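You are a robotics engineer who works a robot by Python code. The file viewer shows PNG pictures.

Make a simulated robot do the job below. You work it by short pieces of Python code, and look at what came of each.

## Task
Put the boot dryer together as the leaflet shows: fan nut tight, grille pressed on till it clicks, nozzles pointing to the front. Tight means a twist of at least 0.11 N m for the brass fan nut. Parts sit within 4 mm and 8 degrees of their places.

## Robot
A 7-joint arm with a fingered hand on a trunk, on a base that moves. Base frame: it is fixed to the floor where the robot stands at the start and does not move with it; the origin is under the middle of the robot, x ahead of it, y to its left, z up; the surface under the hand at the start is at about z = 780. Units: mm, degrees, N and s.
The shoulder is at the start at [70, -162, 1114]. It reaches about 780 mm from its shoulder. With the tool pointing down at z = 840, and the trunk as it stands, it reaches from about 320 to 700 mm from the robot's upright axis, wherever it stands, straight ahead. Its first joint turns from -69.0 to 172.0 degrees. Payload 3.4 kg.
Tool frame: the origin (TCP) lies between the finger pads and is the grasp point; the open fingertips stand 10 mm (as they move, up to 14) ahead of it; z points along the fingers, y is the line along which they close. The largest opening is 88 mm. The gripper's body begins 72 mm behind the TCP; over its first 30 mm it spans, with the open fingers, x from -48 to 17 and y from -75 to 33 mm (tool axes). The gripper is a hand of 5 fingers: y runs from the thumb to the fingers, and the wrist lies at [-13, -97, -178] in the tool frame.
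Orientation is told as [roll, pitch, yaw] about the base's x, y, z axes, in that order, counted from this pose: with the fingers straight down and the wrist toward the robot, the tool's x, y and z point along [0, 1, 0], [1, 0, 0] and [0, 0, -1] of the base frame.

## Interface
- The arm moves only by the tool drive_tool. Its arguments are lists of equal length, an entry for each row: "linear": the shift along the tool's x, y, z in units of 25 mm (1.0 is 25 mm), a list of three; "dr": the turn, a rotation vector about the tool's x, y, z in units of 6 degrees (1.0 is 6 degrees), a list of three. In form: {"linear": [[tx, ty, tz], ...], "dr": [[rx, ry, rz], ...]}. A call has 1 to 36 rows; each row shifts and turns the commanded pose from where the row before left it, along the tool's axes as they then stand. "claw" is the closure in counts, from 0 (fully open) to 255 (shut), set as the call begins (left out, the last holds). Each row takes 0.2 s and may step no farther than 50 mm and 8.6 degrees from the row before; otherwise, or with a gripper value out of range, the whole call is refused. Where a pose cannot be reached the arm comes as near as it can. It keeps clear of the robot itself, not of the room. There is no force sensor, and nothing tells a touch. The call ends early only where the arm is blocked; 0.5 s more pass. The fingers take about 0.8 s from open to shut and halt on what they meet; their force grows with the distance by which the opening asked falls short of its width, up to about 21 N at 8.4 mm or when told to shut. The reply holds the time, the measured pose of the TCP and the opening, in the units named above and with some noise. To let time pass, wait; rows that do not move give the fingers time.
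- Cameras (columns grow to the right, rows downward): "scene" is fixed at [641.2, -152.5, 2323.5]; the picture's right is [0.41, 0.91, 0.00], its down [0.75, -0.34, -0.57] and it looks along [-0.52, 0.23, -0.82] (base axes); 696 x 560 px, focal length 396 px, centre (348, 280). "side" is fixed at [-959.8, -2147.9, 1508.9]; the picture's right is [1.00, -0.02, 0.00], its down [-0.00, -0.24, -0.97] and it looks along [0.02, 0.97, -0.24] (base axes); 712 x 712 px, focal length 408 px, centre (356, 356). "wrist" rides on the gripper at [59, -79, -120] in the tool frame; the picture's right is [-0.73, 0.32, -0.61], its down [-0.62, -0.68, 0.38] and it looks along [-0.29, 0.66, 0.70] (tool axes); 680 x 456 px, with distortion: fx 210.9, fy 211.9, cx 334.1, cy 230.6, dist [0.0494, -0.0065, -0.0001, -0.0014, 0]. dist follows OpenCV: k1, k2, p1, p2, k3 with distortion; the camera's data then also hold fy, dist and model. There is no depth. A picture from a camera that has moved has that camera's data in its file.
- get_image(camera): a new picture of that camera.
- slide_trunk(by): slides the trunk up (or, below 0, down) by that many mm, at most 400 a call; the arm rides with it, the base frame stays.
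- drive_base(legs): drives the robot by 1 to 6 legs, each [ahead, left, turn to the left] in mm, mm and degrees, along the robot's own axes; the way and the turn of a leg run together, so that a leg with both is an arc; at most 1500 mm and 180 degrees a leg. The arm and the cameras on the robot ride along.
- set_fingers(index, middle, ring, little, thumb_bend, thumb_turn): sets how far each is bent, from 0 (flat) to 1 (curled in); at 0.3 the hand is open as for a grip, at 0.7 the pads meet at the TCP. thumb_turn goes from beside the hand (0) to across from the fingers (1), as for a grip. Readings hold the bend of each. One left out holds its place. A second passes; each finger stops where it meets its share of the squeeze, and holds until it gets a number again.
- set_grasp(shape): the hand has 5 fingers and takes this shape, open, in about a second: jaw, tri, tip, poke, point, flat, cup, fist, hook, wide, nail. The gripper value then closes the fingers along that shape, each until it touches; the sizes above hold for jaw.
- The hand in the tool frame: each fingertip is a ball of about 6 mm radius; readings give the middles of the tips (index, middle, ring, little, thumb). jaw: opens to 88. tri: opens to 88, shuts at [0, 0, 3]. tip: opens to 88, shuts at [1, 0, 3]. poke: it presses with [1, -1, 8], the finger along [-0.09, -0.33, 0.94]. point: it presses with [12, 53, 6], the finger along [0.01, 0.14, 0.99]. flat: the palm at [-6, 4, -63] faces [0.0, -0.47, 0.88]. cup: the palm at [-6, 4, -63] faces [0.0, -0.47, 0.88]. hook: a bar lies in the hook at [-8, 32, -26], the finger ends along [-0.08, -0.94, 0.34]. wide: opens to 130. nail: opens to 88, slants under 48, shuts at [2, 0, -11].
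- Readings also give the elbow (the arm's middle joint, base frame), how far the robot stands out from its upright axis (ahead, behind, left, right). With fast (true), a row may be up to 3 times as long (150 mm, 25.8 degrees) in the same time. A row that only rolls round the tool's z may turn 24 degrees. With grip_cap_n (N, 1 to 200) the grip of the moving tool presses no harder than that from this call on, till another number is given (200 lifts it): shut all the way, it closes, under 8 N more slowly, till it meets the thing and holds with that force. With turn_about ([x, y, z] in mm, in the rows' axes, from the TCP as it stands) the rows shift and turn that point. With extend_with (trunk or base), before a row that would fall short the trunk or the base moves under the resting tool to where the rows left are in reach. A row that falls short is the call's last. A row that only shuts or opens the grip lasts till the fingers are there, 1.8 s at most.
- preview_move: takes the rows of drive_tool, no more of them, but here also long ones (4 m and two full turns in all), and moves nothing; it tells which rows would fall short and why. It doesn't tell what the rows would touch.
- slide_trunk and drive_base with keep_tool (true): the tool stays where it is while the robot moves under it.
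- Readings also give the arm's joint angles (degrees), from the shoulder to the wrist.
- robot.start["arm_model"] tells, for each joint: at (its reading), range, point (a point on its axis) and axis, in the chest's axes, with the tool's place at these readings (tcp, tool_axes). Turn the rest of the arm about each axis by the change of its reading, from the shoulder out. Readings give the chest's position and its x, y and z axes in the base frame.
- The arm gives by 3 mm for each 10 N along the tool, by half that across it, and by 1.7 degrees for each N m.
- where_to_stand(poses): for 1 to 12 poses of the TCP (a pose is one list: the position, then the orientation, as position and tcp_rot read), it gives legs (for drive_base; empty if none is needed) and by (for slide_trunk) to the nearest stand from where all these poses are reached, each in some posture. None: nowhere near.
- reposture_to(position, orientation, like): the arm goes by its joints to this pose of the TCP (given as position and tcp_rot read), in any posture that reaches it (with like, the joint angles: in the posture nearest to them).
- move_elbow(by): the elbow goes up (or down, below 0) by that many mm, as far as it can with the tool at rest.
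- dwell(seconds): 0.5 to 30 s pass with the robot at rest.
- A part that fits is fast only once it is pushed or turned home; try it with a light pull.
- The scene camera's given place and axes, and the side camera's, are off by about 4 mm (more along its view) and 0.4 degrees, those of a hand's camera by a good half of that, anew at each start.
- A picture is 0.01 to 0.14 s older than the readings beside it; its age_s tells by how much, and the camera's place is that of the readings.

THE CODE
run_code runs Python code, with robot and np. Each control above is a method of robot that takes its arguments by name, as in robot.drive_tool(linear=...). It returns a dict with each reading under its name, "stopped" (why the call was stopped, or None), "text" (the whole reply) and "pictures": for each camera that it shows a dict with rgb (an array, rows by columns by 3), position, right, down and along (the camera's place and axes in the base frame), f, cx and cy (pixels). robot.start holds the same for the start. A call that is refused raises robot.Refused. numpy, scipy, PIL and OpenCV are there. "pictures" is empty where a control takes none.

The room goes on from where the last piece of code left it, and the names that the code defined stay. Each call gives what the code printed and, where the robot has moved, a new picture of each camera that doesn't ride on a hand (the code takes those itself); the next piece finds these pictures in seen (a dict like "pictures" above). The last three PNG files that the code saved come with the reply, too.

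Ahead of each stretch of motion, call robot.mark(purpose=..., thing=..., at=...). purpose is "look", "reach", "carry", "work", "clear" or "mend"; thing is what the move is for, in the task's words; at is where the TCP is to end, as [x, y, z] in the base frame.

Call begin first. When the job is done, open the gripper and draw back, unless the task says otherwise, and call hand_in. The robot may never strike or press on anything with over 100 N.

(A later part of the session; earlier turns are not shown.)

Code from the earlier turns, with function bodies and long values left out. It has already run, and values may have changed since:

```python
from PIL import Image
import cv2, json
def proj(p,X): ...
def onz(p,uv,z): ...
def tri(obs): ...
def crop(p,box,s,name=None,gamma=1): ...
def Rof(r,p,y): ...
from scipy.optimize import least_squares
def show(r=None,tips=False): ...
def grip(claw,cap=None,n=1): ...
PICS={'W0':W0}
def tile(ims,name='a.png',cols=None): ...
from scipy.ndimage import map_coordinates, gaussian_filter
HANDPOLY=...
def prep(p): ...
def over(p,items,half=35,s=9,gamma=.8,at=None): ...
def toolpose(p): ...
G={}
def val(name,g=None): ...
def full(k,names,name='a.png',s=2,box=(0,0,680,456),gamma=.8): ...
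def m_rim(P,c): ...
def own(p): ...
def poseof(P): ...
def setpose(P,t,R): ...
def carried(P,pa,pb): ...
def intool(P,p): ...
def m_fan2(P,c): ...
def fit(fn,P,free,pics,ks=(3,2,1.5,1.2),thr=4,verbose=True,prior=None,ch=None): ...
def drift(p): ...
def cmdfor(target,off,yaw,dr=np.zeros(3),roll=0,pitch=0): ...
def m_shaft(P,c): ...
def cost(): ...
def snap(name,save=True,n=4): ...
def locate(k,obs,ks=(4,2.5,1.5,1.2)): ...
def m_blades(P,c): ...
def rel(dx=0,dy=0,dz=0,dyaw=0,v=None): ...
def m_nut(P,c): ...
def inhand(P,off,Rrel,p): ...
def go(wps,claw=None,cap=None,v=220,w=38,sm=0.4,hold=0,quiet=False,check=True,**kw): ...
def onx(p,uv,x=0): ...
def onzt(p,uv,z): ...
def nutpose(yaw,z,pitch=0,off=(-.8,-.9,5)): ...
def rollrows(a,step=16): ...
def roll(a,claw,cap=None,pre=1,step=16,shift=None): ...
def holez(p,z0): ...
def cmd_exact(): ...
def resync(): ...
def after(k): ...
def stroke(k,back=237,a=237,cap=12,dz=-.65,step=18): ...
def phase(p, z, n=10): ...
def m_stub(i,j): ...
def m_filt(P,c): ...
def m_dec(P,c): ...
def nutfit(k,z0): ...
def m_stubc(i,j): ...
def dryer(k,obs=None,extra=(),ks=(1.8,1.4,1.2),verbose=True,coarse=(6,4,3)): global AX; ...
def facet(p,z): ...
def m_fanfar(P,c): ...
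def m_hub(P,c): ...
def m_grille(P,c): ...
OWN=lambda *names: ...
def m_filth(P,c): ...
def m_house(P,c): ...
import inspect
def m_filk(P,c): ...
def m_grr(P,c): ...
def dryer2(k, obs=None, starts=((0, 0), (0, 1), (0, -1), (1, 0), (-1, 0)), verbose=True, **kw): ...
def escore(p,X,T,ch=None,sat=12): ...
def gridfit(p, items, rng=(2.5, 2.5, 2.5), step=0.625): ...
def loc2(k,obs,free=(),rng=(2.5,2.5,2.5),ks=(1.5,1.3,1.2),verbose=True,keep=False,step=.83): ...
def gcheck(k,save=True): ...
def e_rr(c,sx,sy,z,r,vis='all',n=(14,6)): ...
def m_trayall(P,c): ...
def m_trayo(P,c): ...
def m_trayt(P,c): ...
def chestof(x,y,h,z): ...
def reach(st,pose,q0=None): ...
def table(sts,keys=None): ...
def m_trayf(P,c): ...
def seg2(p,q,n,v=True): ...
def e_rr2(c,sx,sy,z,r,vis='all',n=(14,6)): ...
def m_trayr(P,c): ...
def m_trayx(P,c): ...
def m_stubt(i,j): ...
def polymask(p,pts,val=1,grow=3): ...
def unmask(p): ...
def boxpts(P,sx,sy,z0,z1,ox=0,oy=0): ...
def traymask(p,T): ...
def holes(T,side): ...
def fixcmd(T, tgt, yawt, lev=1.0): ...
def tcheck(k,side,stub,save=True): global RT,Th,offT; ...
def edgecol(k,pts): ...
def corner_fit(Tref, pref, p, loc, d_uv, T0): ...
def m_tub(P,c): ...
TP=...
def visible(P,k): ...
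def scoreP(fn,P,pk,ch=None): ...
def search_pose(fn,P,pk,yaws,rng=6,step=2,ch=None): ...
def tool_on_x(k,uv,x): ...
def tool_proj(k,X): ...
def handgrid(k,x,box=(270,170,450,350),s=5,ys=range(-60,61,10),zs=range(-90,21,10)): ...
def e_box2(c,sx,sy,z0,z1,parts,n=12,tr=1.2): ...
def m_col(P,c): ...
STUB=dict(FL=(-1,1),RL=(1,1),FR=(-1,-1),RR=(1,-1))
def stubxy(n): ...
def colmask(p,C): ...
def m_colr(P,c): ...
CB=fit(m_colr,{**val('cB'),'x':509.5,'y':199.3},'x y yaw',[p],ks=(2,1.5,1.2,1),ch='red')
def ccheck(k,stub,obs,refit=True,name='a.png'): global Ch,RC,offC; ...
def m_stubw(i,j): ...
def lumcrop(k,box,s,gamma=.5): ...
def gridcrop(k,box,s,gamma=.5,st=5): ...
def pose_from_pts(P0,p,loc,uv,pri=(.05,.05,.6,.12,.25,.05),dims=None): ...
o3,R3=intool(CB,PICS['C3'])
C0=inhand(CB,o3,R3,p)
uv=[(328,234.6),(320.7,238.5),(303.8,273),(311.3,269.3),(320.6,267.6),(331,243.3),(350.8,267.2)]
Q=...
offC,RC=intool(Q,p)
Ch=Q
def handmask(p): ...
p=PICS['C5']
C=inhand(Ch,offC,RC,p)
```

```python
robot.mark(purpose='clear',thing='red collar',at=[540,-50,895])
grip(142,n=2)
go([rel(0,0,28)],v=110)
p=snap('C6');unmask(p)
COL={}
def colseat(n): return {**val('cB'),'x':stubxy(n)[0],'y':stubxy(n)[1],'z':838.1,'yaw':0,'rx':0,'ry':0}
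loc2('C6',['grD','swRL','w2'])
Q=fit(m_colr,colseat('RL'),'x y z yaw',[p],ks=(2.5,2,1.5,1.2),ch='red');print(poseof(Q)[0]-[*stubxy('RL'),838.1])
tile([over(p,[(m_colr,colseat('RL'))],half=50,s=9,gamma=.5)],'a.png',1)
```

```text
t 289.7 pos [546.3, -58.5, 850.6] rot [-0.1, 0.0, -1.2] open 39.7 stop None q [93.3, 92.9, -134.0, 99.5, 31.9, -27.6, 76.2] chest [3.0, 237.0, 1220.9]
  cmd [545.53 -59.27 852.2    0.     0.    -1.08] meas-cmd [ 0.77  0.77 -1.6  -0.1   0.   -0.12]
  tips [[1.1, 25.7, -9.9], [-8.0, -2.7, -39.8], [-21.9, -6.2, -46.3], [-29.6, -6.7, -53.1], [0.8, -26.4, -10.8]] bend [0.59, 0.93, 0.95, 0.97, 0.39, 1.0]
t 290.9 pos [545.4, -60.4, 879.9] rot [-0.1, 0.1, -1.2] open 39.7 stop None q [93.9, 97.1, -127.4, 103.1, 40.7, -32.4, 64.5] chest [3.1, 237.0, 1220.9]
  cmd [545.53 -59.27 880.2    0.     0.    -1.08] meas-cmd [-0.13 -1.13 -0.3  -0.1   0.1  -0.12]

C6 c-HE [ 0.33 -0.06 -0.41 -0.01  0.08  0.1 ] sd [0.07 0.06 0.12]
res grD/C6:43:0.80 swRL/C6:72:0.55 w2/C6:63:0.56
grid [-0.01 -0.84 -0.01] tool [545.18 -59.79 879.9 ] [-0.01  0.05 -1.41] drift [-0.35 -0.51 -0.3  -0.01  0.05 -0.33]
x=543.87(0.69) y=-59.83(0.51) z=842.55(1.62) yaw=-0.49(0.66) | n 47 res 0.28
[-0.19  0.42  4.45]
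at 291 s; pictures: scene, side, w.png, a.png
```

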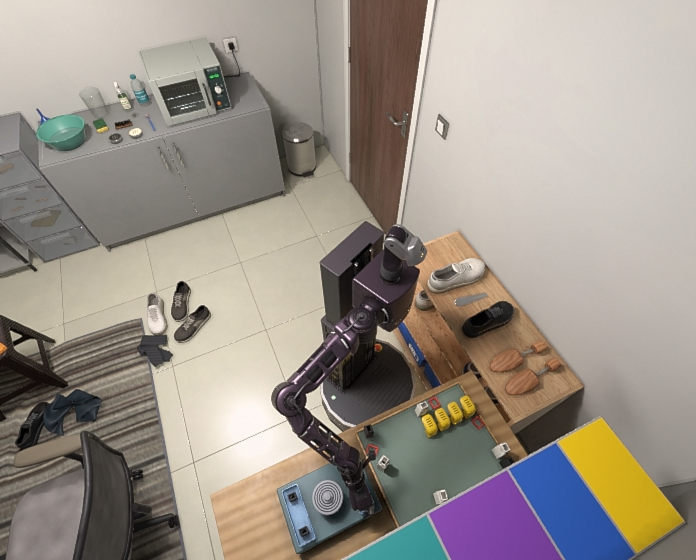

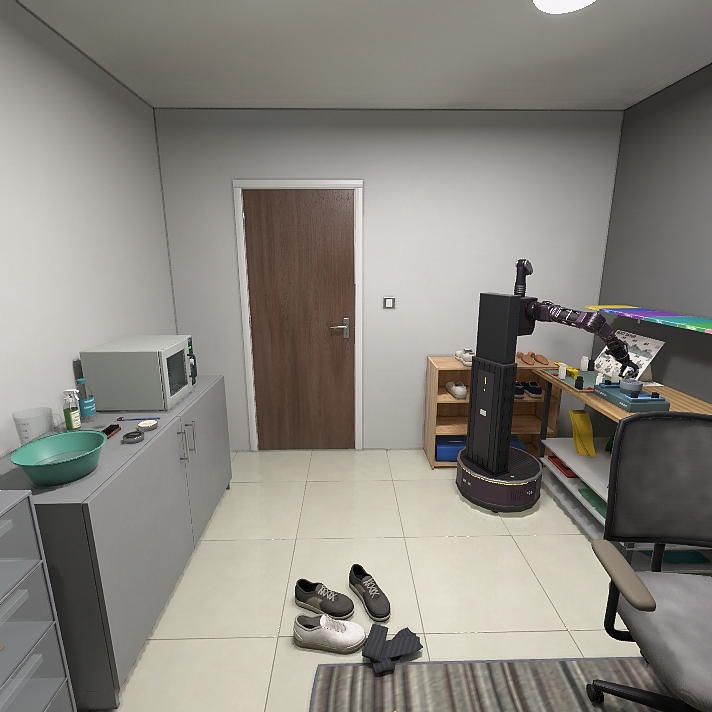

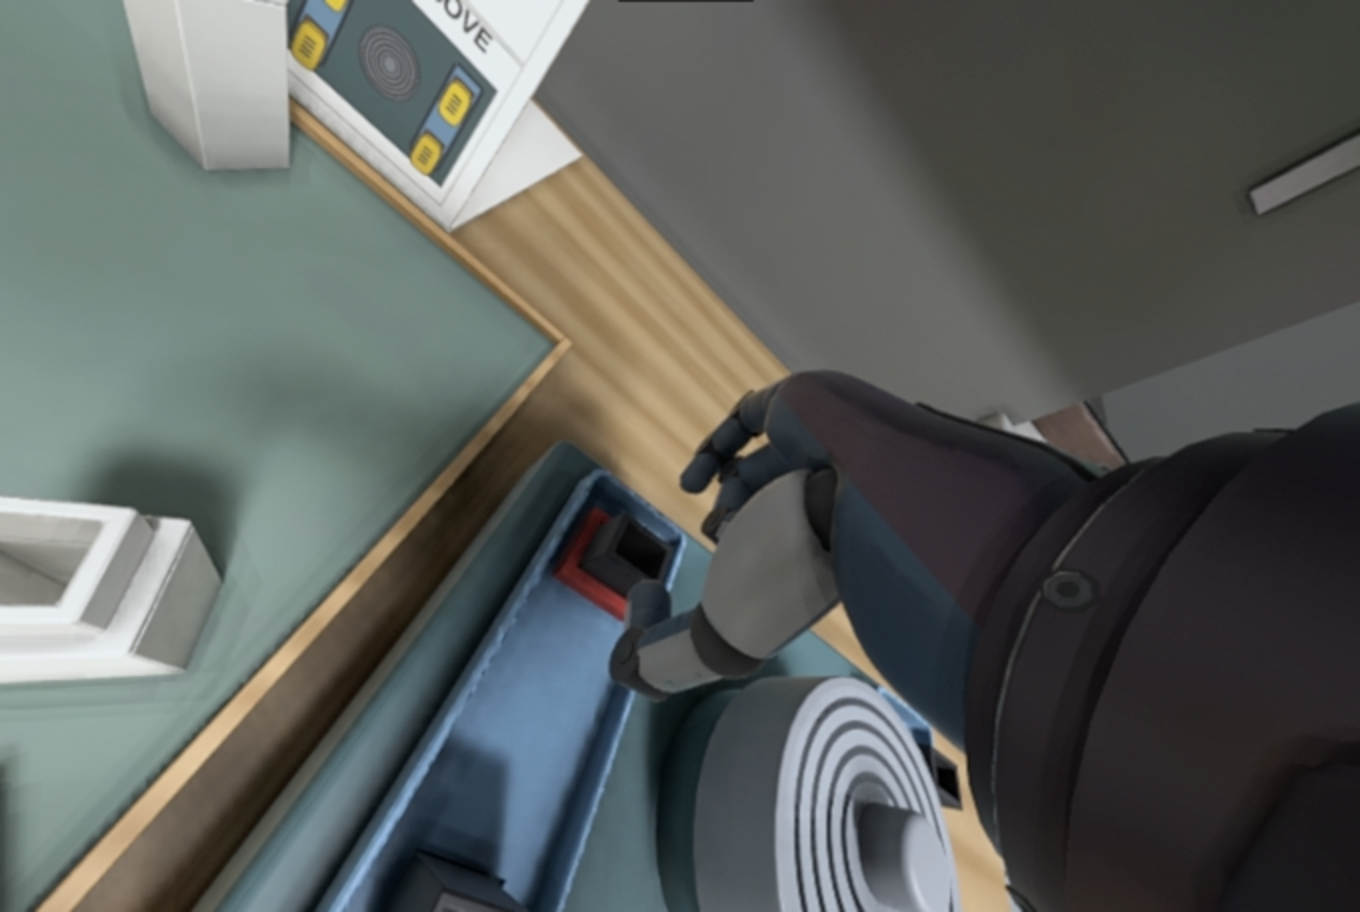

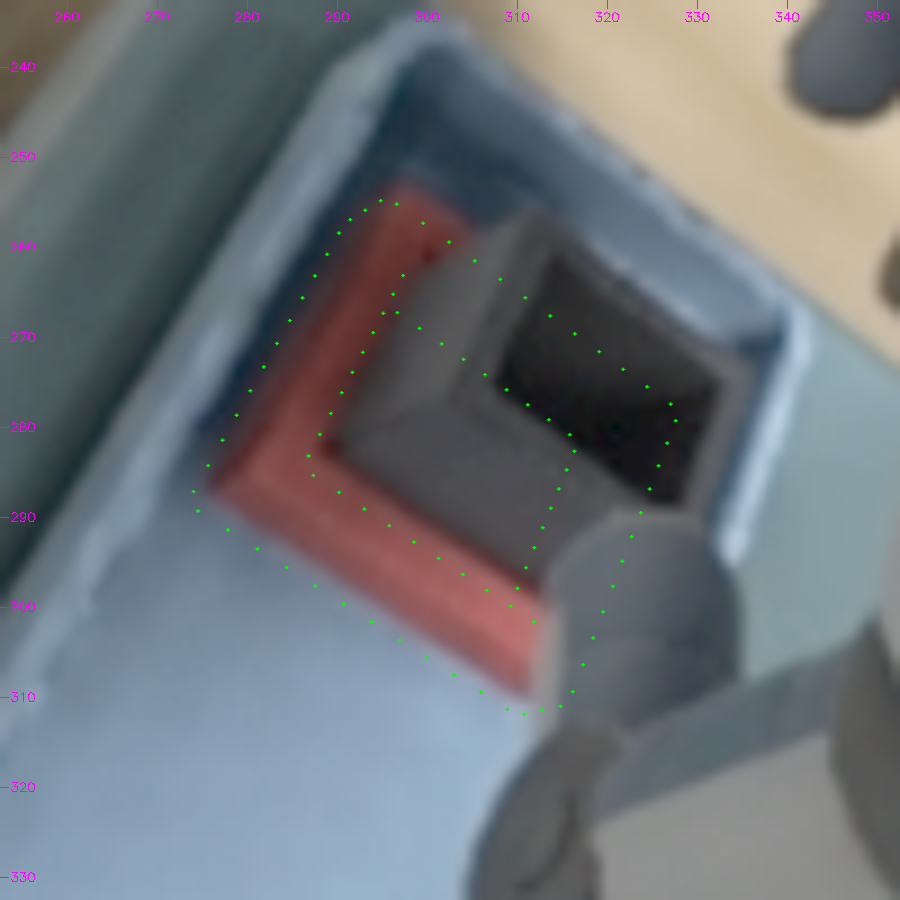

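```python
def hand_caps(shape,o):
    h=o/2+6
    if shape=='nail':
        th=[(0.5,-h,-11.5,6.5),(0,-h-19,-14.5,8),(0,-38-(o-34)*.3,-42,10.5),(2,-30,-75,14)]
        ix=[(1,h,-10.8,6),(2.5,h+13,-19,6.5),(4.5,47+(o-34)*.3,-36,7.5),(7,27,-68,10)]
    else:
        th=[(0,-h,2.5,6.5),(0,-26-o*.26,-14,8),(0,-33-o*.1,-42,10.5),(2,-28,-75,14)]
        ix=[(1 if shape=='tip' else 6,h,3.3,6),(5,h+9-o*.06,-11,6.5),(6,37+o*.13,-30,7.5),(7,27,-68,10)]
    ch=[th,ix]
    for i,x in enumerate((-8,-22,-36)):
        if shape in('nail','tip') or (shape=='tri' and i>0):
            dz=(0,-4,-12)[i];ch.append([(x,-3,-40+dz*.8,6),(x,3,-24+dz,6.5),(x-1*i,24-2*i,-24+dz,7.5),(x-1*i,27-2*i,-68-2*i,10)])
        else:
            dz=(0,-3,-14)[i];ch.append([(x-1,h,3+dz,6),(x-1,h+11-o*.05-2*i,-12+dz*.8,6.5),(x-1*i,42+o*.14-3*i,-31+dz*.5,7.5),(x-1*i,27-2*i,-68-2*i,10)])
    for x in(-35,-22,-9,4): ch.append([(x,18,-72,13),(x*.8-3,-55,-112,14)])
    ch.append([(-13,-55,-125,30),(-13,-97,-178,42)])
    ch.append([(59,-79,-120,22),(20,-95,-150,16)])
    S=[]
    for c in ch:
        c=np.array(c,float)
        for a,b in zip(c[:-1],c[1:]): S+=list(a+(b-a)*np.linspace(0,1,max(2,int(np.linalg.norm((b-a)[:3])/3)))[:,None])
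    return np.array(S)
def drawhand(k,shape,o,box=(270,170,470,370),s=4):
    p=PICS[k];im=np.array(crop(p,box,s,gamma=.55));t,R=toolpose(p);S=hand_caps(shape,o);S=S[S[:,2]>-80]
    m=np.zeros(im.shape[:2],np.uint8)
    for q in S:
        X=t+R@q[:3];u=(proj(p,X)-box[:2]+.5)*s;r=q[3]*211/np.linalg.norm(X-p['position'])*s
        cv2.circle(m,(int(u[0]),int(u[1])),int(r),1,-1)
    cs,_=cv2.findContours(m,cv2.RETR_LIST,cv2.CHAIN_APPROX_NONE);cv2.drawContours(im,cs,-1,(0,255,0),1);return im
tile([drawhand('C1','nail',42),drawhand('C4','nail',27),drawhand('T2','jaw',70),drawhand('G1','tri',41)],'a.png',2)
```

```text
at 291 s; pictures: a.png
```

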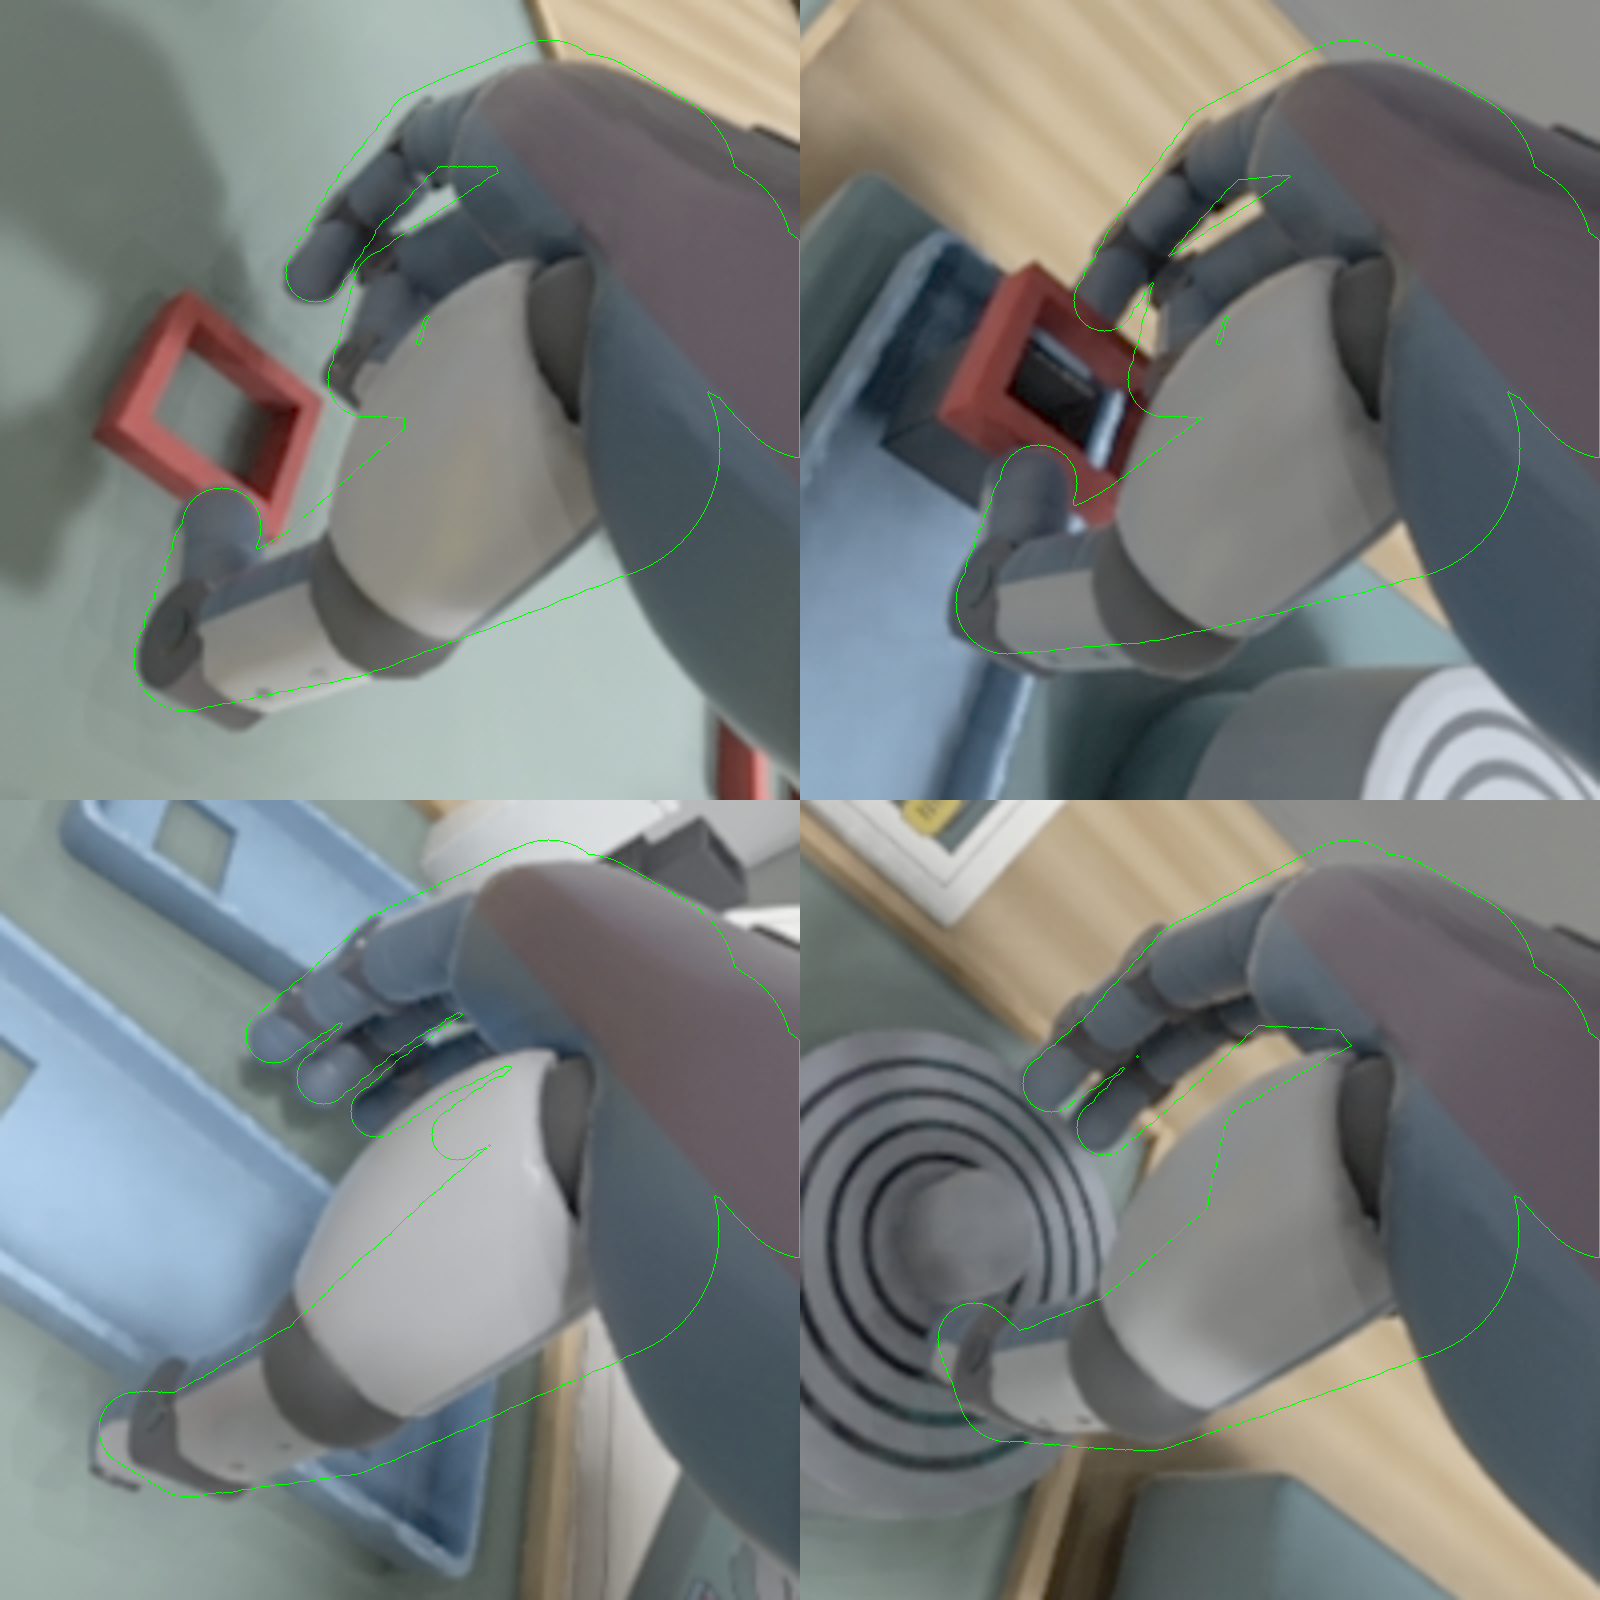

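```python
tile([gridcrop('T2',(0,0,240,220),4,.7,10),gridcrop('F8',(260,60,380,190),7,.7,10)],'a.png',2)
tile([gridcrop('U5',(335,50,405,145),9,.7,5),gridcrop('T1',(0,20,150,310),3,.7,10),gridcrop('W15',(250,150,480,400),3,.7,10)],'b.png',3)
```

```text
at 291 s; pictures: a.png
```

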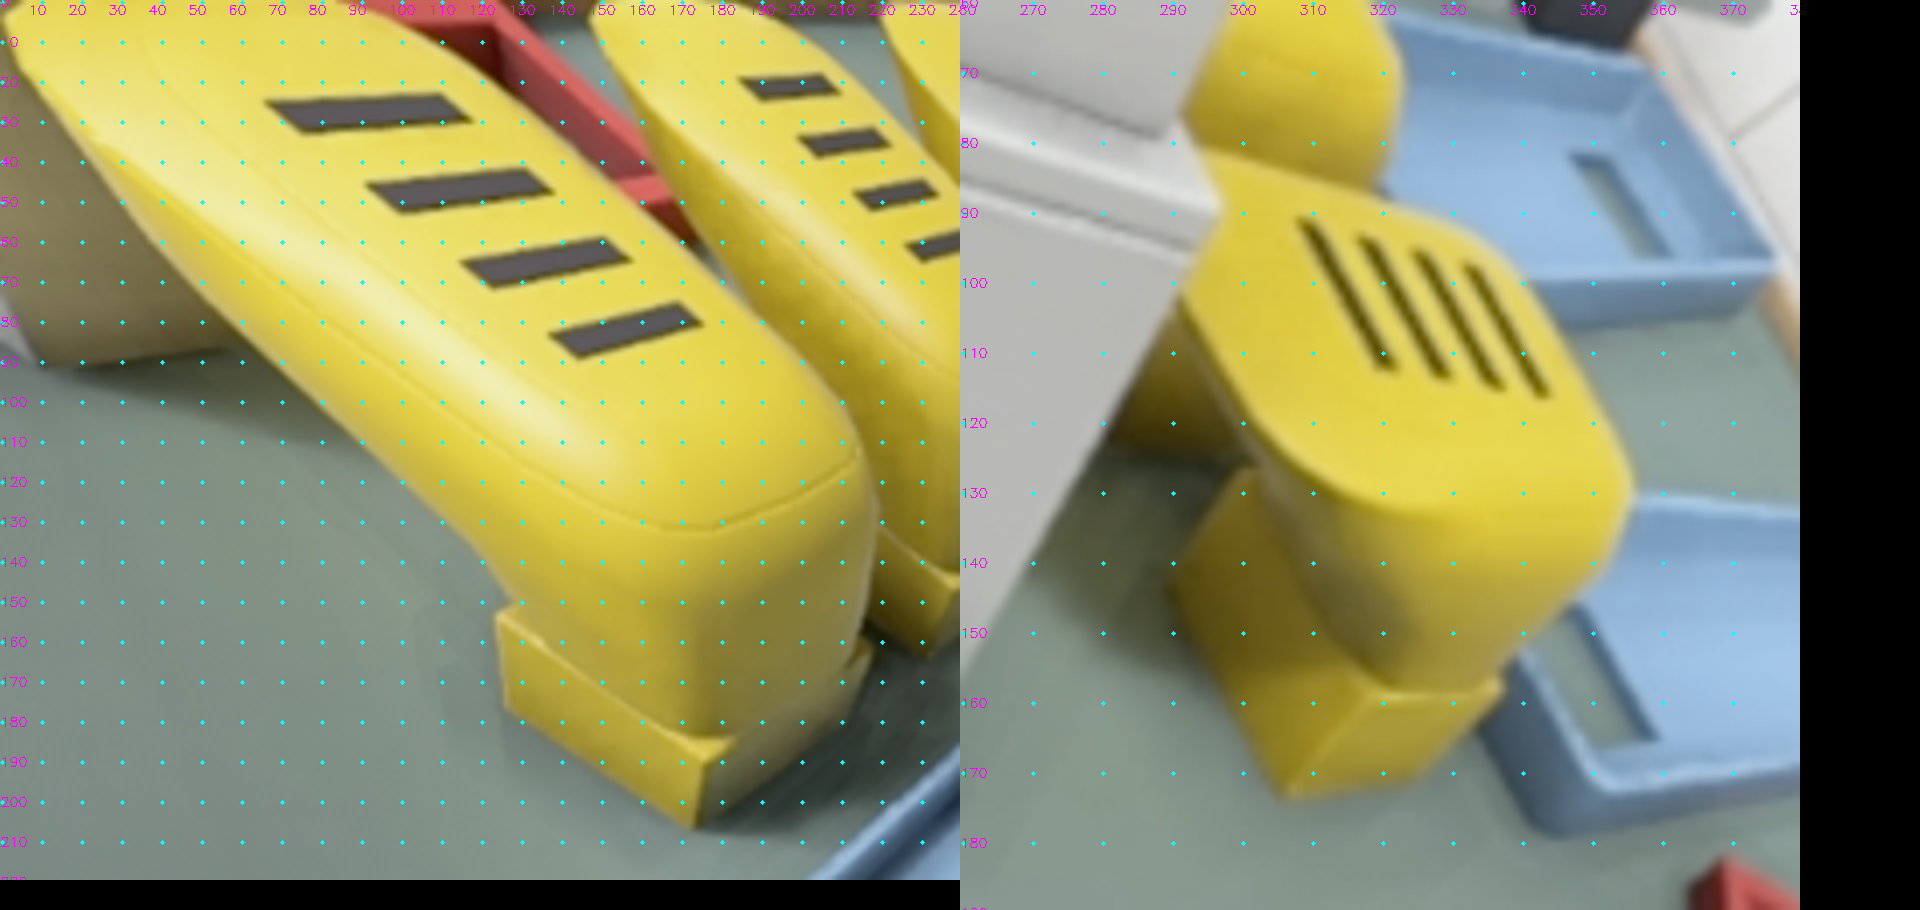

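```python
def yel(p):
    im=p['rgb'].astype(float);r,g,b=im[...,0],im[...,1],im[...,2]
    return np.clip(((r+g)/2-b)/((r+g)/2+8),0,1)*(abs(r-g)<0.35*(r+8))*(g>r*0.72)
xs=np.arange(375,470.1,1.);ys=np.arange(230,460.1,1.);zs=np.arange(788,862.1,1.)
V=np.stack(np.meshgrid(xs,ys,zs,indexing='ij'),-1).reshape(-1,3)
keys=[k for k in PICS if 'c' in PICS[k] and k not in('C5',)]
no=np.zeros(len(V),np.int16);yes=np.zeros(len(V),np.int16);used=[]
for k in keys:
    p=PICS[k];u0=proj(p,np.array([[420,y,830] for y in(262,318,373,429)]))
    vis=(u0[:,0]>0)&(u0[:,0]<680)&(u0[:,1]>0)&(u0[:,1]<456)
    if not vis.any() or np.linalg.norm(p['position']-[420,345,820])>520: continue
    prep(p);m=p.get('m0',p['m']).copy();m=cv2.dilate(m,np.ones((15,15),np.uint8))
    for n in('W1',):
        P=TP[n];uu=proj(p,boxpts(P,P['sx']+3,P['sy']+3,0,P['H']+2))
        if abs(uu).max()<3000 and np.linalg.norm(p['position'][:2]-[363,266])<np.linalg.norm(p['position'][:2]-[440,400]): cv2.fillPoly(m,[cv2.convexHull(uu.round().astype(np.int32))],1)
    Y=cv2.GaussianBlur(yel(p),(0,0),.6);u=proj(p,V)
    ok=(u[:,0]>1)&(u[:,0]<678)&(u[:,1]>2)&(u[:,1]<454);ui=np.clip(u.round().astype(int),0,[679,455]);ok&=m[ui[:,1],ui[:,0]]==0
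    y=map_coordinates(Y,[u[:,1],u[:,0]],order=1,mode='nearest')
    no+=ok&(y<.36);yes+=ok&(y>=.36);used.append(k)
print(used)
occ=((no<=1)&(yes>=4)).reshape(len(xs),len(ys),len(zs))
def showocc(occ):
    a=occ.any(2);top=np.where(a,(occ*np.arange(len(zs))).max(2),0)
    i1=cv2.applyColorMap((top*255/75).astype(np.uint8),cv2.COLORMAP_JET)[::-1,::-1,::-1]
    i2=(occ.any(0).T[::-1,::-1]*255).astype(np.uint8);i2=np.stack([i2]*3,-1)
    i3=np.concatenate([(occ[:,int(y-230)-3:int(y-230)+4].any(1).T[::-1]*255).astype(np.uint8) for y in(262,318)],1);i3=np.stack([i3]*3,-1)
    i3=np.pad(i3,((0,0),(0,i1.shape[1]-i3.shape[1]),(0,0)))
    return cv2.resize(np.concatenate([i1,i2,i3],0),None,fx=5,fy=5,interpolation=cv2.INTER_NEAREST)
Image.fromarray(showocc(occ)).save('a.png')
```

```text
['W0', 'W1', 'W2', 'W15', 'W16', 'W17', 'W18', 'W19', 'W20', 'W21', 'W22', 'W23', 'W24', 'F1', 'F2', 'F3', 'F4', 'F6', 'F7', 'F8', 'T1', 'T2', 'T3', 'U1', 'U2', 'U3', 'U4', 'U5']
at 291 s; pictures: a.png
```

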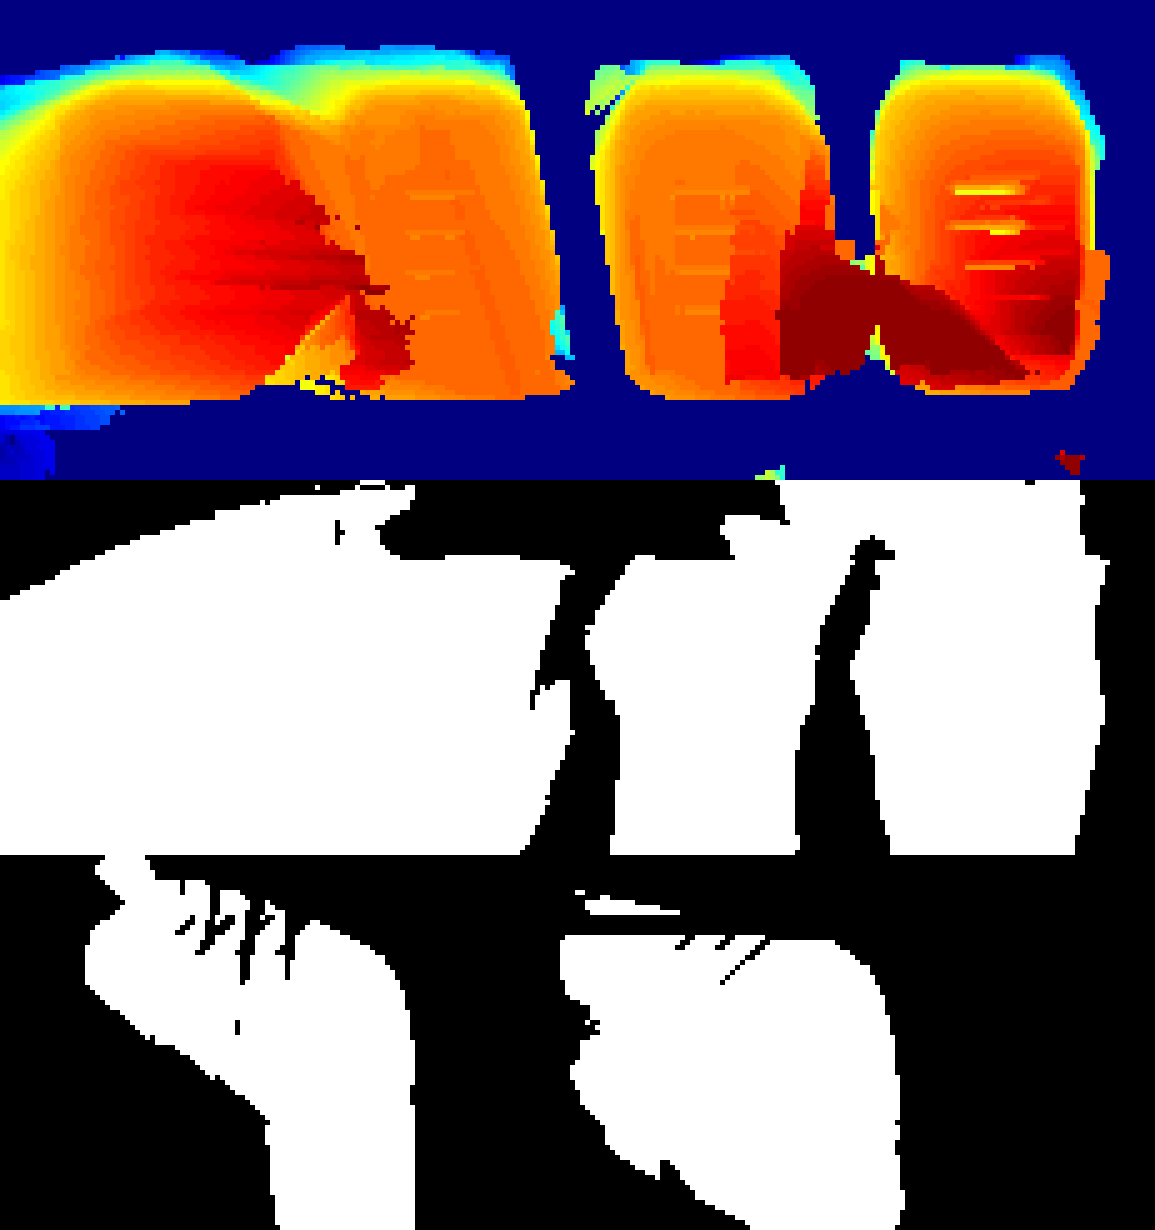

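```python
p=PICS['T2'];q=PICS['F8']
print('socket T2',[onz(p,a,787.52).round(1) for a in[(125.5,176),(173.5,207)]],'F8',[onz(q,a,787.52).round(1) for a in[(290,145),(305.5,174),(324,171.5)]])
print('socket top',tri([(p,(123,152.5)),(q,(317.5,158.5))]),tri([(p,(176,189)),(q,(337.5,157.5))]))
S2=[[(65,25),(110,22.5),(118,29.5),(74.5,33)],[(90.5,45.5),(131,41.5),(138.5,47.5),(99.5,53)],[(114,64.5),(151,58.5),(158,64.5),(122,72)],[(136,83.5),(169.5,75),(175.5,80.5),(144,89.5)]]
print(tri([(p,(144,89.5)),(q,(344,116.3))]),tri([(p,(175.5,80.5)),(q,(333.7,97))]),tri([(p,(65,25)),(q,(320,112.7))]),tri([(p,(110,22.5)),(q,(307.6,90.5))]))
for s in S2: print([onz(p,a,846).round(1)[:2] for a in s])
```

```text
socket T2 [array([431.9, 246. , 787.5]), array([458.7, 246.6, 787.5])] F8 [array([431.5, 277. , 787.5]), array([431.2, 245.9, 787.5]), array([457.1, 246.2, 787.5])]
socket top (array([431.53, 246.8 , 808.  ]), [array([ 0.8, -0.8]), array([0.1, 0.6])]) (array([458.23, 246.59, 808.71]), [array([ 0.4, -0.4]), array([0.1, 0.3])])
(array([434.55, 254.79, 846.28]), [array([ 0.5, -0.7]), array([-0. ,  0.6])]) (array([434.26, 270.82, 846.57]), [array([ 0.7, -1.2]), array([-0.1,  1. ])]) (array([407.91, 254.2 , 846.37]), [array([ 0.4, -0.5]), array([0. , 0.4])]) (array([407.44, 270.59, 846.43]), [array([ 0.5, -0.9]), array([-0. ,  0.8])])
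[array([407.7, 254.2]), array([407.4, 270.4]), array([410.3, 270.5]), array([410.7, 254.2])]
[array([415.6, 254.4]), array([415.6, 270.3]), array([418.3, 270.6]), array([418.6, 254.4])]
[array([423.4, 254.6]), array([423.4, 270.6]), array([426.3, 270.7]), array([426.6, 254.3])]
[array([431.7, 254.3]), array([431.4, 270.6]), array([434.2, 270.5]), array([434.6, 254.6])]
at 291 s; pictures: none, as the robot has not moved
```

```python
def m_slots(P,c):
    o=[]
    for i in range(4):
        cx=P['s0']+i*P['sp'];a,b=P['sw']/2,P['sl']/2
        for s in(-1,1):
            o.append(seg2((cx+s*a,-b+1,P['H']),(cx+s*a,b-1,P['H']),7));o.append(seg2((cx-a+.7,s*b,P['H']),(cx+a-.7,s*b,P['H']),2))
    return o
def m_sock(P,c): return e_box2(c,P['sx'],P['sy'],0,P['h'],'bs',n=10)
def m_noz(P,c): return m_slots(P,c)+m_sock(P,c)
NZ=dict(z=787.52,sx=26.8,sy=32.8,h=20.7,H=58.8,s0=-35.85,sp=7.97,sw=2.9,sl=16.2,yaw=0,x=444.9)
NP={}
for i,y in enumerate((262.5,318,373.5,429)):
    P=dict(NZ,y=y);pk=[PICS[k] for k in('T1','T2','T3','U1','U2','F6','F7','W0','W1')]
    Q=search_pose(m_slots,P,pk,[0],rng=2,step=1)
    NP['N%d'%(i+1)]=fit(m_slots,Q,'x y yaw',pk,ks=(1.2,1,1))
xs=np.arange(-60,20.1,1.);ys=np.arange(-26,26.1,1.);zs=np.arange(1,64.1,1.)
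Vn=np.stack(np.meshgrid(xs,ys,zs,indexing='ij'),-1).reshape(-1,3)
no=np.zeros(len(Vn),np.int16);yes=no.copy()
for k in used:
    p=PICS[k];m=cv2.dilate(p.get('m0',p['m']).copy(),np.ones((15,15),np.uint8))
    P=TP['W1'];uu=proj(p,boxpts(P,P['sx']+3,P['sy']+3,0,P['H']+2))
    if abs(uu).max()<3000: cv2.fillPoly(m,[cv2.convexHull(uu.round().astype(np.int32))],1)
    Y=yel(p);Y=cv2.morphologyEx(Y,cv2.MORPH_CLOSE,np.ones((1,1),np.uint8))
    for P in NP.values():
        t,R=poseof(P);uu=proj(p,np.array([[a,b,58.8] for a in(-39,-9) for b in(-10,10)])@R.T+t)
        if abs(uu).max()<3000: cv2.fillPoly(Y,[cv2.convexHull(uu.round().astype(np.int32))],1.)
    Y=cv2.GaussianBlur(Y,(0,0),.6)
    for P in NP.values():
        t,R=poseof(P);u=proj(p,Vn@R.T+t)
        ok=(u[:,0]>1)&(u[:,0]<678)&(u[:,1]>2)&(u[:,1]<454);ui=np.clip(u.round().astype(int),0,[679,455]);ok&=m[ui[:,1],ui[:,0]]==0
        y=map_coordinates(Y,[u[:,1],u[:,0]],order=1,mode='nearest');no+=ok&(y<.36);yes+=ok&(y>=.36)
no3=no.reshape(len(xs),len(ys),len(zs));no3=no3+no3[:,::-1]
NOZ=no3<=3
W=NOZ.sum(1).T[::-1]
print('half width by x (cols) and height (rows)');print('    '+' '.join('%3d'%x for x in xs[4:78:3]))
for i in range(2,64,3): print('%3d '%zs[::-1][i]+' '.join('%3d'%w if w else '  .' for w in W[i,4:78:3]))
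Image.fromarray(cv2.resize(np.concatenate([cv2.applyColorMap((W*5).astype(np.uint8),cv2.COLORMAP_JET)[...,::-1],cv2.applyColorMap((NOZ.sum(2).T*4).astype(np.uint8),cv2.COLORMAP_JET)[...,::-1]],0),None,fx=8,fy=8,interpolation=cv2.INTER_NEAREST)).save('a.png')
```

```text
[(3352, 0)]
x=444.37(0.04) y=262.73(0.18) yaw=0.77(0.37) | n 407 res 0.42
[(3732, 0)]
x=443.95(0.06) y=317.93(0.21) yaw=1.24(0.50) | n 431 res 0.52
[(3632, 0)]
x=443.84(0.07) y=372.36(0.26) yaw=0.14(0.60) | n 449 res 0.56
[(2584, 0)]
x=443.36(0.05) y=427.12(0.25) yaw=-0.13(0.50) | n 355 res 0.37
half width by x (cols) and height (rows)
    -56 -53 -50 -47 -44 -41 -38 -35 -32 -29 -26 -23 -20 -17 -14 -11  -8  -5  -2   1   4   7  10  13  16
 62   .   .   .   .   .   .   .   .   .   .   .   .   .   .   .   .   .   .   .   .   .   .   .   .   .
 59   .   .   .  19  21  25  27  29  27  27  31  29  27  25  23  23  19   .   .   .   .   .   .   .   .
 56   .   .  27  33  35  35  35  37  35  37  37  37  37  37  35  35  33  31  29  25   .   .   .   .   .
 53   .   .  23  33  37  39  39  41  41  41  41  41  41  41  39  39  39  37  35  33  29   9   .   .   .
 50   .   .   9  25  33  37  39  39  41  43  43  41  41  41  41  41  39  39  37  35  33  27   .   .   .
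 47   .   .   .   9  23  33  37  39  41  41  41  41  41  41  41  41  41  39  37  37  35  31  15   .   .
 44   .   .   .   .   9  21  31  35  37  39  39  41  41  41  41  41  41  39  37  37  35  33  23   .   .
 41   .   .   .   .   .   9  17  25  31  35  37  39  39  41  39  41  39  37  37  35  35  33  27   .   .
 38   .   .   .   .   .   .   .  11  21  29  33  35  35  37  39  39  37  37  35  35  33  31  29   .   .
 35   .   .   .   .   .   .   .   .   4  15  23  31  33  35  35  37  37  35  35  33  33  31  29   .   .
 32   .   .   .   .   .   .   .   .   .   .   9  15  29  31  33  35  35  35  33  33  31  31  29   .   .
 29   .   .   .   .   .   .   .   .   .   .   .   1  21  29  31  33  33  35  33  33  31  29  29   .   .
 26   .   .   .   .   .   .   .   .   .   .   .   .   .  27  29  31  33  33  33  31  31  29  27   .   .
 23   .   .   .   .   .   .   .   .   .   .   .   .   .  22  27  31  31  33  33  33  31  31  29   2   .
 20   .   .   .   .   .   .   .   .   .   .   .   .   .   2  25  33  33  33  33  33  33  31  31   8   .
 17   .   .   .   .   .   .   .   .   .   .   .   .   .   .  29  33  33  33  33  33  33  31  31  16   .
 14   .   .   .   .   .   .   .   .   .   .   .   .   .   .  31  33  33  33  33  33  31  31  31  28   .
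 11   .   .   .   .   .   .   .   .   .   .   .   .   .   .  31  33  33  33  33  33  31  31  31  29   .
  8   .   .   .   .   .   .   .   .   .   .   .   .   .   .  31  33  35  33  33  33  33  33  31  29   .
  5   .   .   .   .   .   .   .   .   .   .   .   .   .   .  29  33  33  33  33  33  33  33  31  21   .
  2   .   .   .   .   .   .   .   .   .   .   .   .   .   .  23  33  33  33  33  33  33  31  31   4   .
at 291 s; pictures: a.png
```

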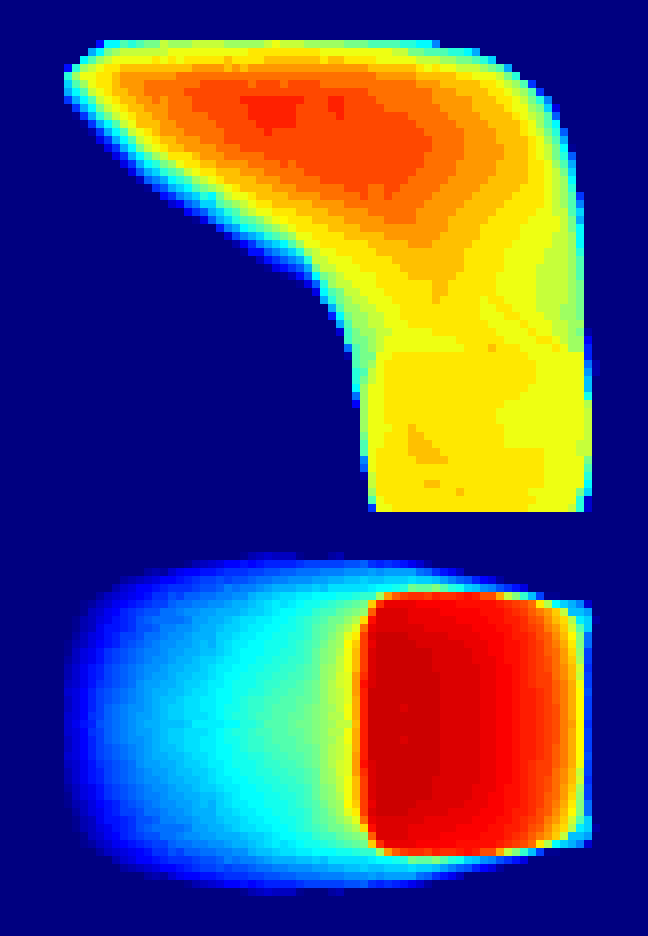

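```python
def m_wood(P,c):
    o=e_box2(c,P['sx'],P['sy'],0,P['h'],'I',n=60)+e_box2(c,P['sx'],P['sy'],0,P['h'],'t',n=60)+e_box2(c,P['sx']+2*P['w'],P['sy']+2*P['w'],0,P['h'],'T',n=60)
    return o
WD=dict(x=(333.7+688)/2,y=(11.6+468)/2,z=787.52,sx=688-333.7,sy=468-11.6,h=7.5,w=5.5,yaw=0)
tile([full('T1',[(m_wood,WD)],None,s=4,box=(30,60,300,300)),full('U1',[(m_wood,WD)],None,s=5,box=(260,120,440,312))],'a.png',2)
```

```text
at 291 s; pictures: none, as the robot has not moved
```

View /tmp/a.png

```text
The path /tmp/a.png does not exist. Please provide a valid path.
```

```python
import os;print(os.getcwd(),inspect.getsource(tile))
NN=[0]
def out(im):
    NN[0]+=1;Image.fromarray(np.asarray(im)).save('p%03d.png'%NN[0])
out(np.array(Image.open('a.png')))
```

```text
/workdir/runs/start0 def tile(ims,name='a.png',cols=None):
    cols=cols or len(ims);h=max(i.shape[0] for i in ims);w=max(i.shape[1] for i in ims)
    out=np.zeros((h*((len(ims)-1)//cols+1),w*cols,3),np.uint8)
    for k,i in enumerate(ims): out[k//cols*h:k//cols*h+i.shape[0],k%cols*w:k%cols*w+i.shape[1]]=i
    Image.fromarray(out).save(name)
at 291 s; pictures: none, as the robot has not moved
```

```python
tile([full('T1',[(m_wood,WD)],None,s=3,box=(30,60,300,300)),full('U1',[(m_wood,WD)],None,s=4,box=(260,120,440,312))],'a.png',2)
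```

```text
at 291 s; pictures: a.png
```

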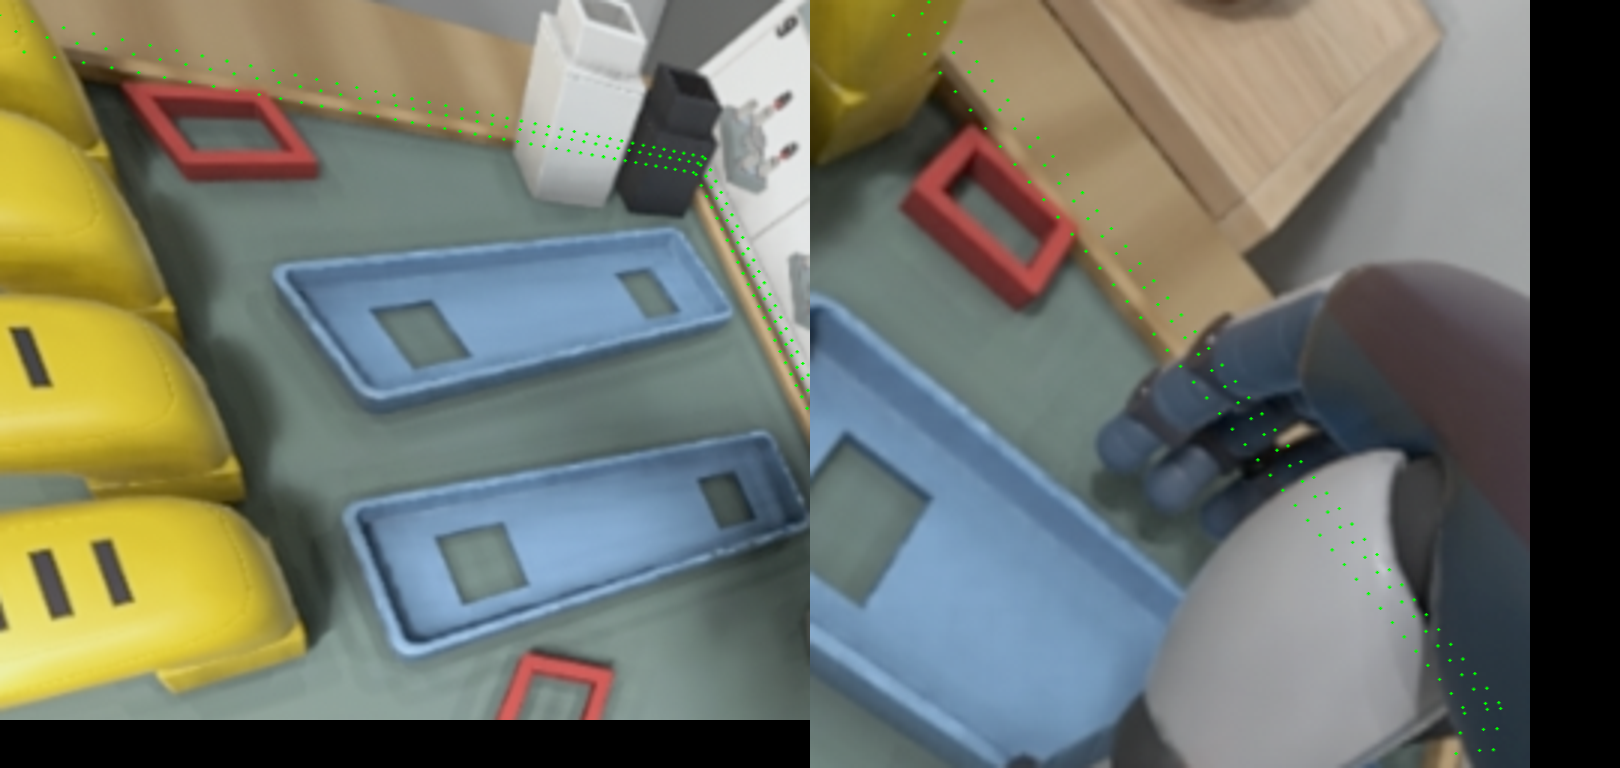

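```python
WD.update(x=(333.7+682)/2,y=(11.6+464)/2,sx=682-333.7,sy=464-11.6)
WD=fit(m_wood,WD,'x y sx sy h w yaw',[PICS[k] for k in('T1','U1','U5','C4','C6','C1','F7','F6','G1','W15')],ks=(3,2,1.5,1.2))
print('inner x',WD['x']-WD['sx']/2,WD['x']+WD['sx']/2,'y',WD['y']-WD['sy']/2,WD['y']+WD['sy']/2)
from scipy.spatial import cKDTree
from scipy.ndimage import binary_erosion
NSURF=Vn[(NOZ&~binary_erosion(NOZ)).ravel()][::3]
def sd_box(X,P,sx,sy,z0,z1,ox=0,oy=0):
    t,R=poseof(P);L=(X-t)@R-[ox,oy,(z0+z1)/2];q=abs(L)-[sx/2,sy/2,(z1-z0)/2]
    return np.linalg.norm(np.maximum(q,0),axis=1)+np.minimum(q.max(1),0)
def sd_cyl(X,c,r,z0,z1):
    q=np.c_[np.hypot(X[:,0]-c[0],X[:,1]-c[1])-r,abs(X[:,2]-(z0+z1)/2)-(z1-z0)/2]
    return np.linalg.norm(np.maximum(q,0),axis=1)+np.minimum(q.max(1),0)
NT=cKDTree(NSURF)
def sd_noz(X,P): t,R=poseof(P);return NT.query((X-t)@R)[0]-.3
def sd_tube(X,P): return np.minimum(sd_box(X,P,P['sx'],P['sy'],0,P['h']+2),sd_box(X,P,P['tx'],P['ty'],0,P['H']))
def clear(pose,shape,o,skip=(),top=3,S=None):
    S=hand_caps(shape,o) if S is None else S
    X=np.array(pose[:3])+S[:,:3]@Rof(*pose[3:6]).T;D={}
    for n,P in TP.items():
        if n not in skip: D[n]=sd_tube(X,P)
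    for n,P in NP.items():
        if n not in skip: D[n]=sd_noz(X,P)
    w=WD['w'];D['wood']=np.min([sd_box(X,WD,WD['sx']+2*w,w,-5,WD['h'],oy=s*(WD['sy']+w)/2) for s in(-1,1)]+[sd_box(X,WD,w,WD['sy'],-5,WD['h'],ox=s*(WD['sx']+w)/2) for s in(-1,1)],0)
    B=dict(x=G['d.x'],y=G['d.y'],z=835.8,yaw=G['d.yaw']);D['base']=sd_box(X,B,195,291,-50,0)
    D['grille']=np.minimum(sd_cyl(X,(B['x'],B['y']),48.4,836,895),sd_cyl(X,(B['x'],B['y']),11.8,836,911))
    D['trays']=np.min([sd_box(X,B,170,56,0,13.7,oy=s*104.75) for s in(-1,1)],0)
    D['stubs']=np.min([sd_box(X,B,19.4,25.4,0,33,ox=i*51.9,oy=j*104.75) for i,j in STUB.values()],0)
    D['leaflet']=-(X[:,0]-708)*.884+(X[:,2]-780)*.467+np.where((X[:,1]<90)|(X[:,2]>1090),500,0)
    r=sorted([((d-S[:,3]).min(),n,S[(d-S[:,3]).argmin(),:3]) for n,d in D.items() if n not in skip],key=lambda a:a[0])
    return r[:top]
def cs(r): return ' | '.join('%s %.1f @%s'%(n,d,tuple(q.round().astype(int).tolist())) for d,n,q in r)
_hc=inspect.getsource(hand_caps).replace("(0,-h-19,-14.5,8),(0,-38-(o-34)*.3,-42,10.5),(2,-30,-75,14)","(0,-h-19,-15.5,9.3),(0,-39-(o-34)*.2,-42,11),(4,-20,-75,14)").replace("(0,-26-o*.26,-14,8),(0,-33-o*.1,-42,10.5),(2,-28,-75,14)","(0,-26-o*.26,-14,9),(0,-32-o*.1,-42,10.5),(4,-18,-75,14)")
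exec(_hc)
def pinch(C,yaw,sx=0,sy=0,z=782.3,roll=0):
    R=Rof(roll,0,yaw);c=np.array([C['x'],C['y'],z+11])+Rof(0,0,yaw)@[sx,sy,0]
    return np.r_[c-R@[0,0,-11],roll,0,yaw]
for yaw in(-43.6,-40,-37):
    for sx in(3,6,9):
        print(yaw,sx,cs(clear(pinch(val('cA'),yaw,sx),'nail',39,top=4)))
```

```text
x=508.93(0.12) y=235.50(0.13) sx=349.84(0.21) sy=452.37(0.37) h=6.23(0.17) w=4.14(0.24) yaw=0.31(0.05) | n 1467 res 0.58
inner x 334.016728216594 683.8532258418784 y 9.313932238665274 461.6791019886806
-43.6 3 wood 3.6 @(2, 38, -19) | K1 4.6 @(0, -43, -23) | base 8.8 @(-38, 22, -56) | W2 15.2 @(5, 41, -48)
-43.6 6 wood 5.2 @(2, 38, -19) | K1 7.4 @(0, -42, -31) | base 10.9 @(-38, 22, -56) | W2 12.2 @(5, 41, -48)
-43.6 9 wood 6.9 @(2, 38, -19) | W2 9.3 @(5, 41, -48) | K1 10.2 @(0, -41, -38) | base 13.1 @(-38, 22, -56)
-40 3 K1 2.0 @(0, -44, -16) | wood 5.1 @(2, 38, -19) | base 8.3 @(-38, 22, -56) | W2 12.7 @(5, 43, -45)
-40 6 K1 4.8 @(0, -44, -19) | wood 6.9 @(2, 38, -19) | W2 9.8 @(5, 43, -45) | base 10.6 @(-38, 22, -56)
-40 9 W2 6.9 @(5, 45, -42) | K1 7.5 @(0, -43, -27) | wood 8.9 @(2, 38, -19) | base 12.9 @(-38, 22, -56)
-37 3 K1 -0.2 @(0, -44, -16) | wood 6.5 @(2, 38, -19) | base 8.1 @(-38, 22, -56) | W2 10.6 @(5, 45, -42)
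-37 6 K1 2.5 @(0, -44, -16) | W2 7.7 @(5, 45, -42) | wood 8.5 @(2, 38, -19) | base 10.5 @(-38, 22, -56)
-37 9 W2 4.8 @(5, 47, -39) | K1 5.3 @(0, -44, -19) | wood 9.8 @(-23, 22, -28) | base 12.8 @(-38, 22, -56)
at 291 s; pictures: none, as the robot has not moved
```

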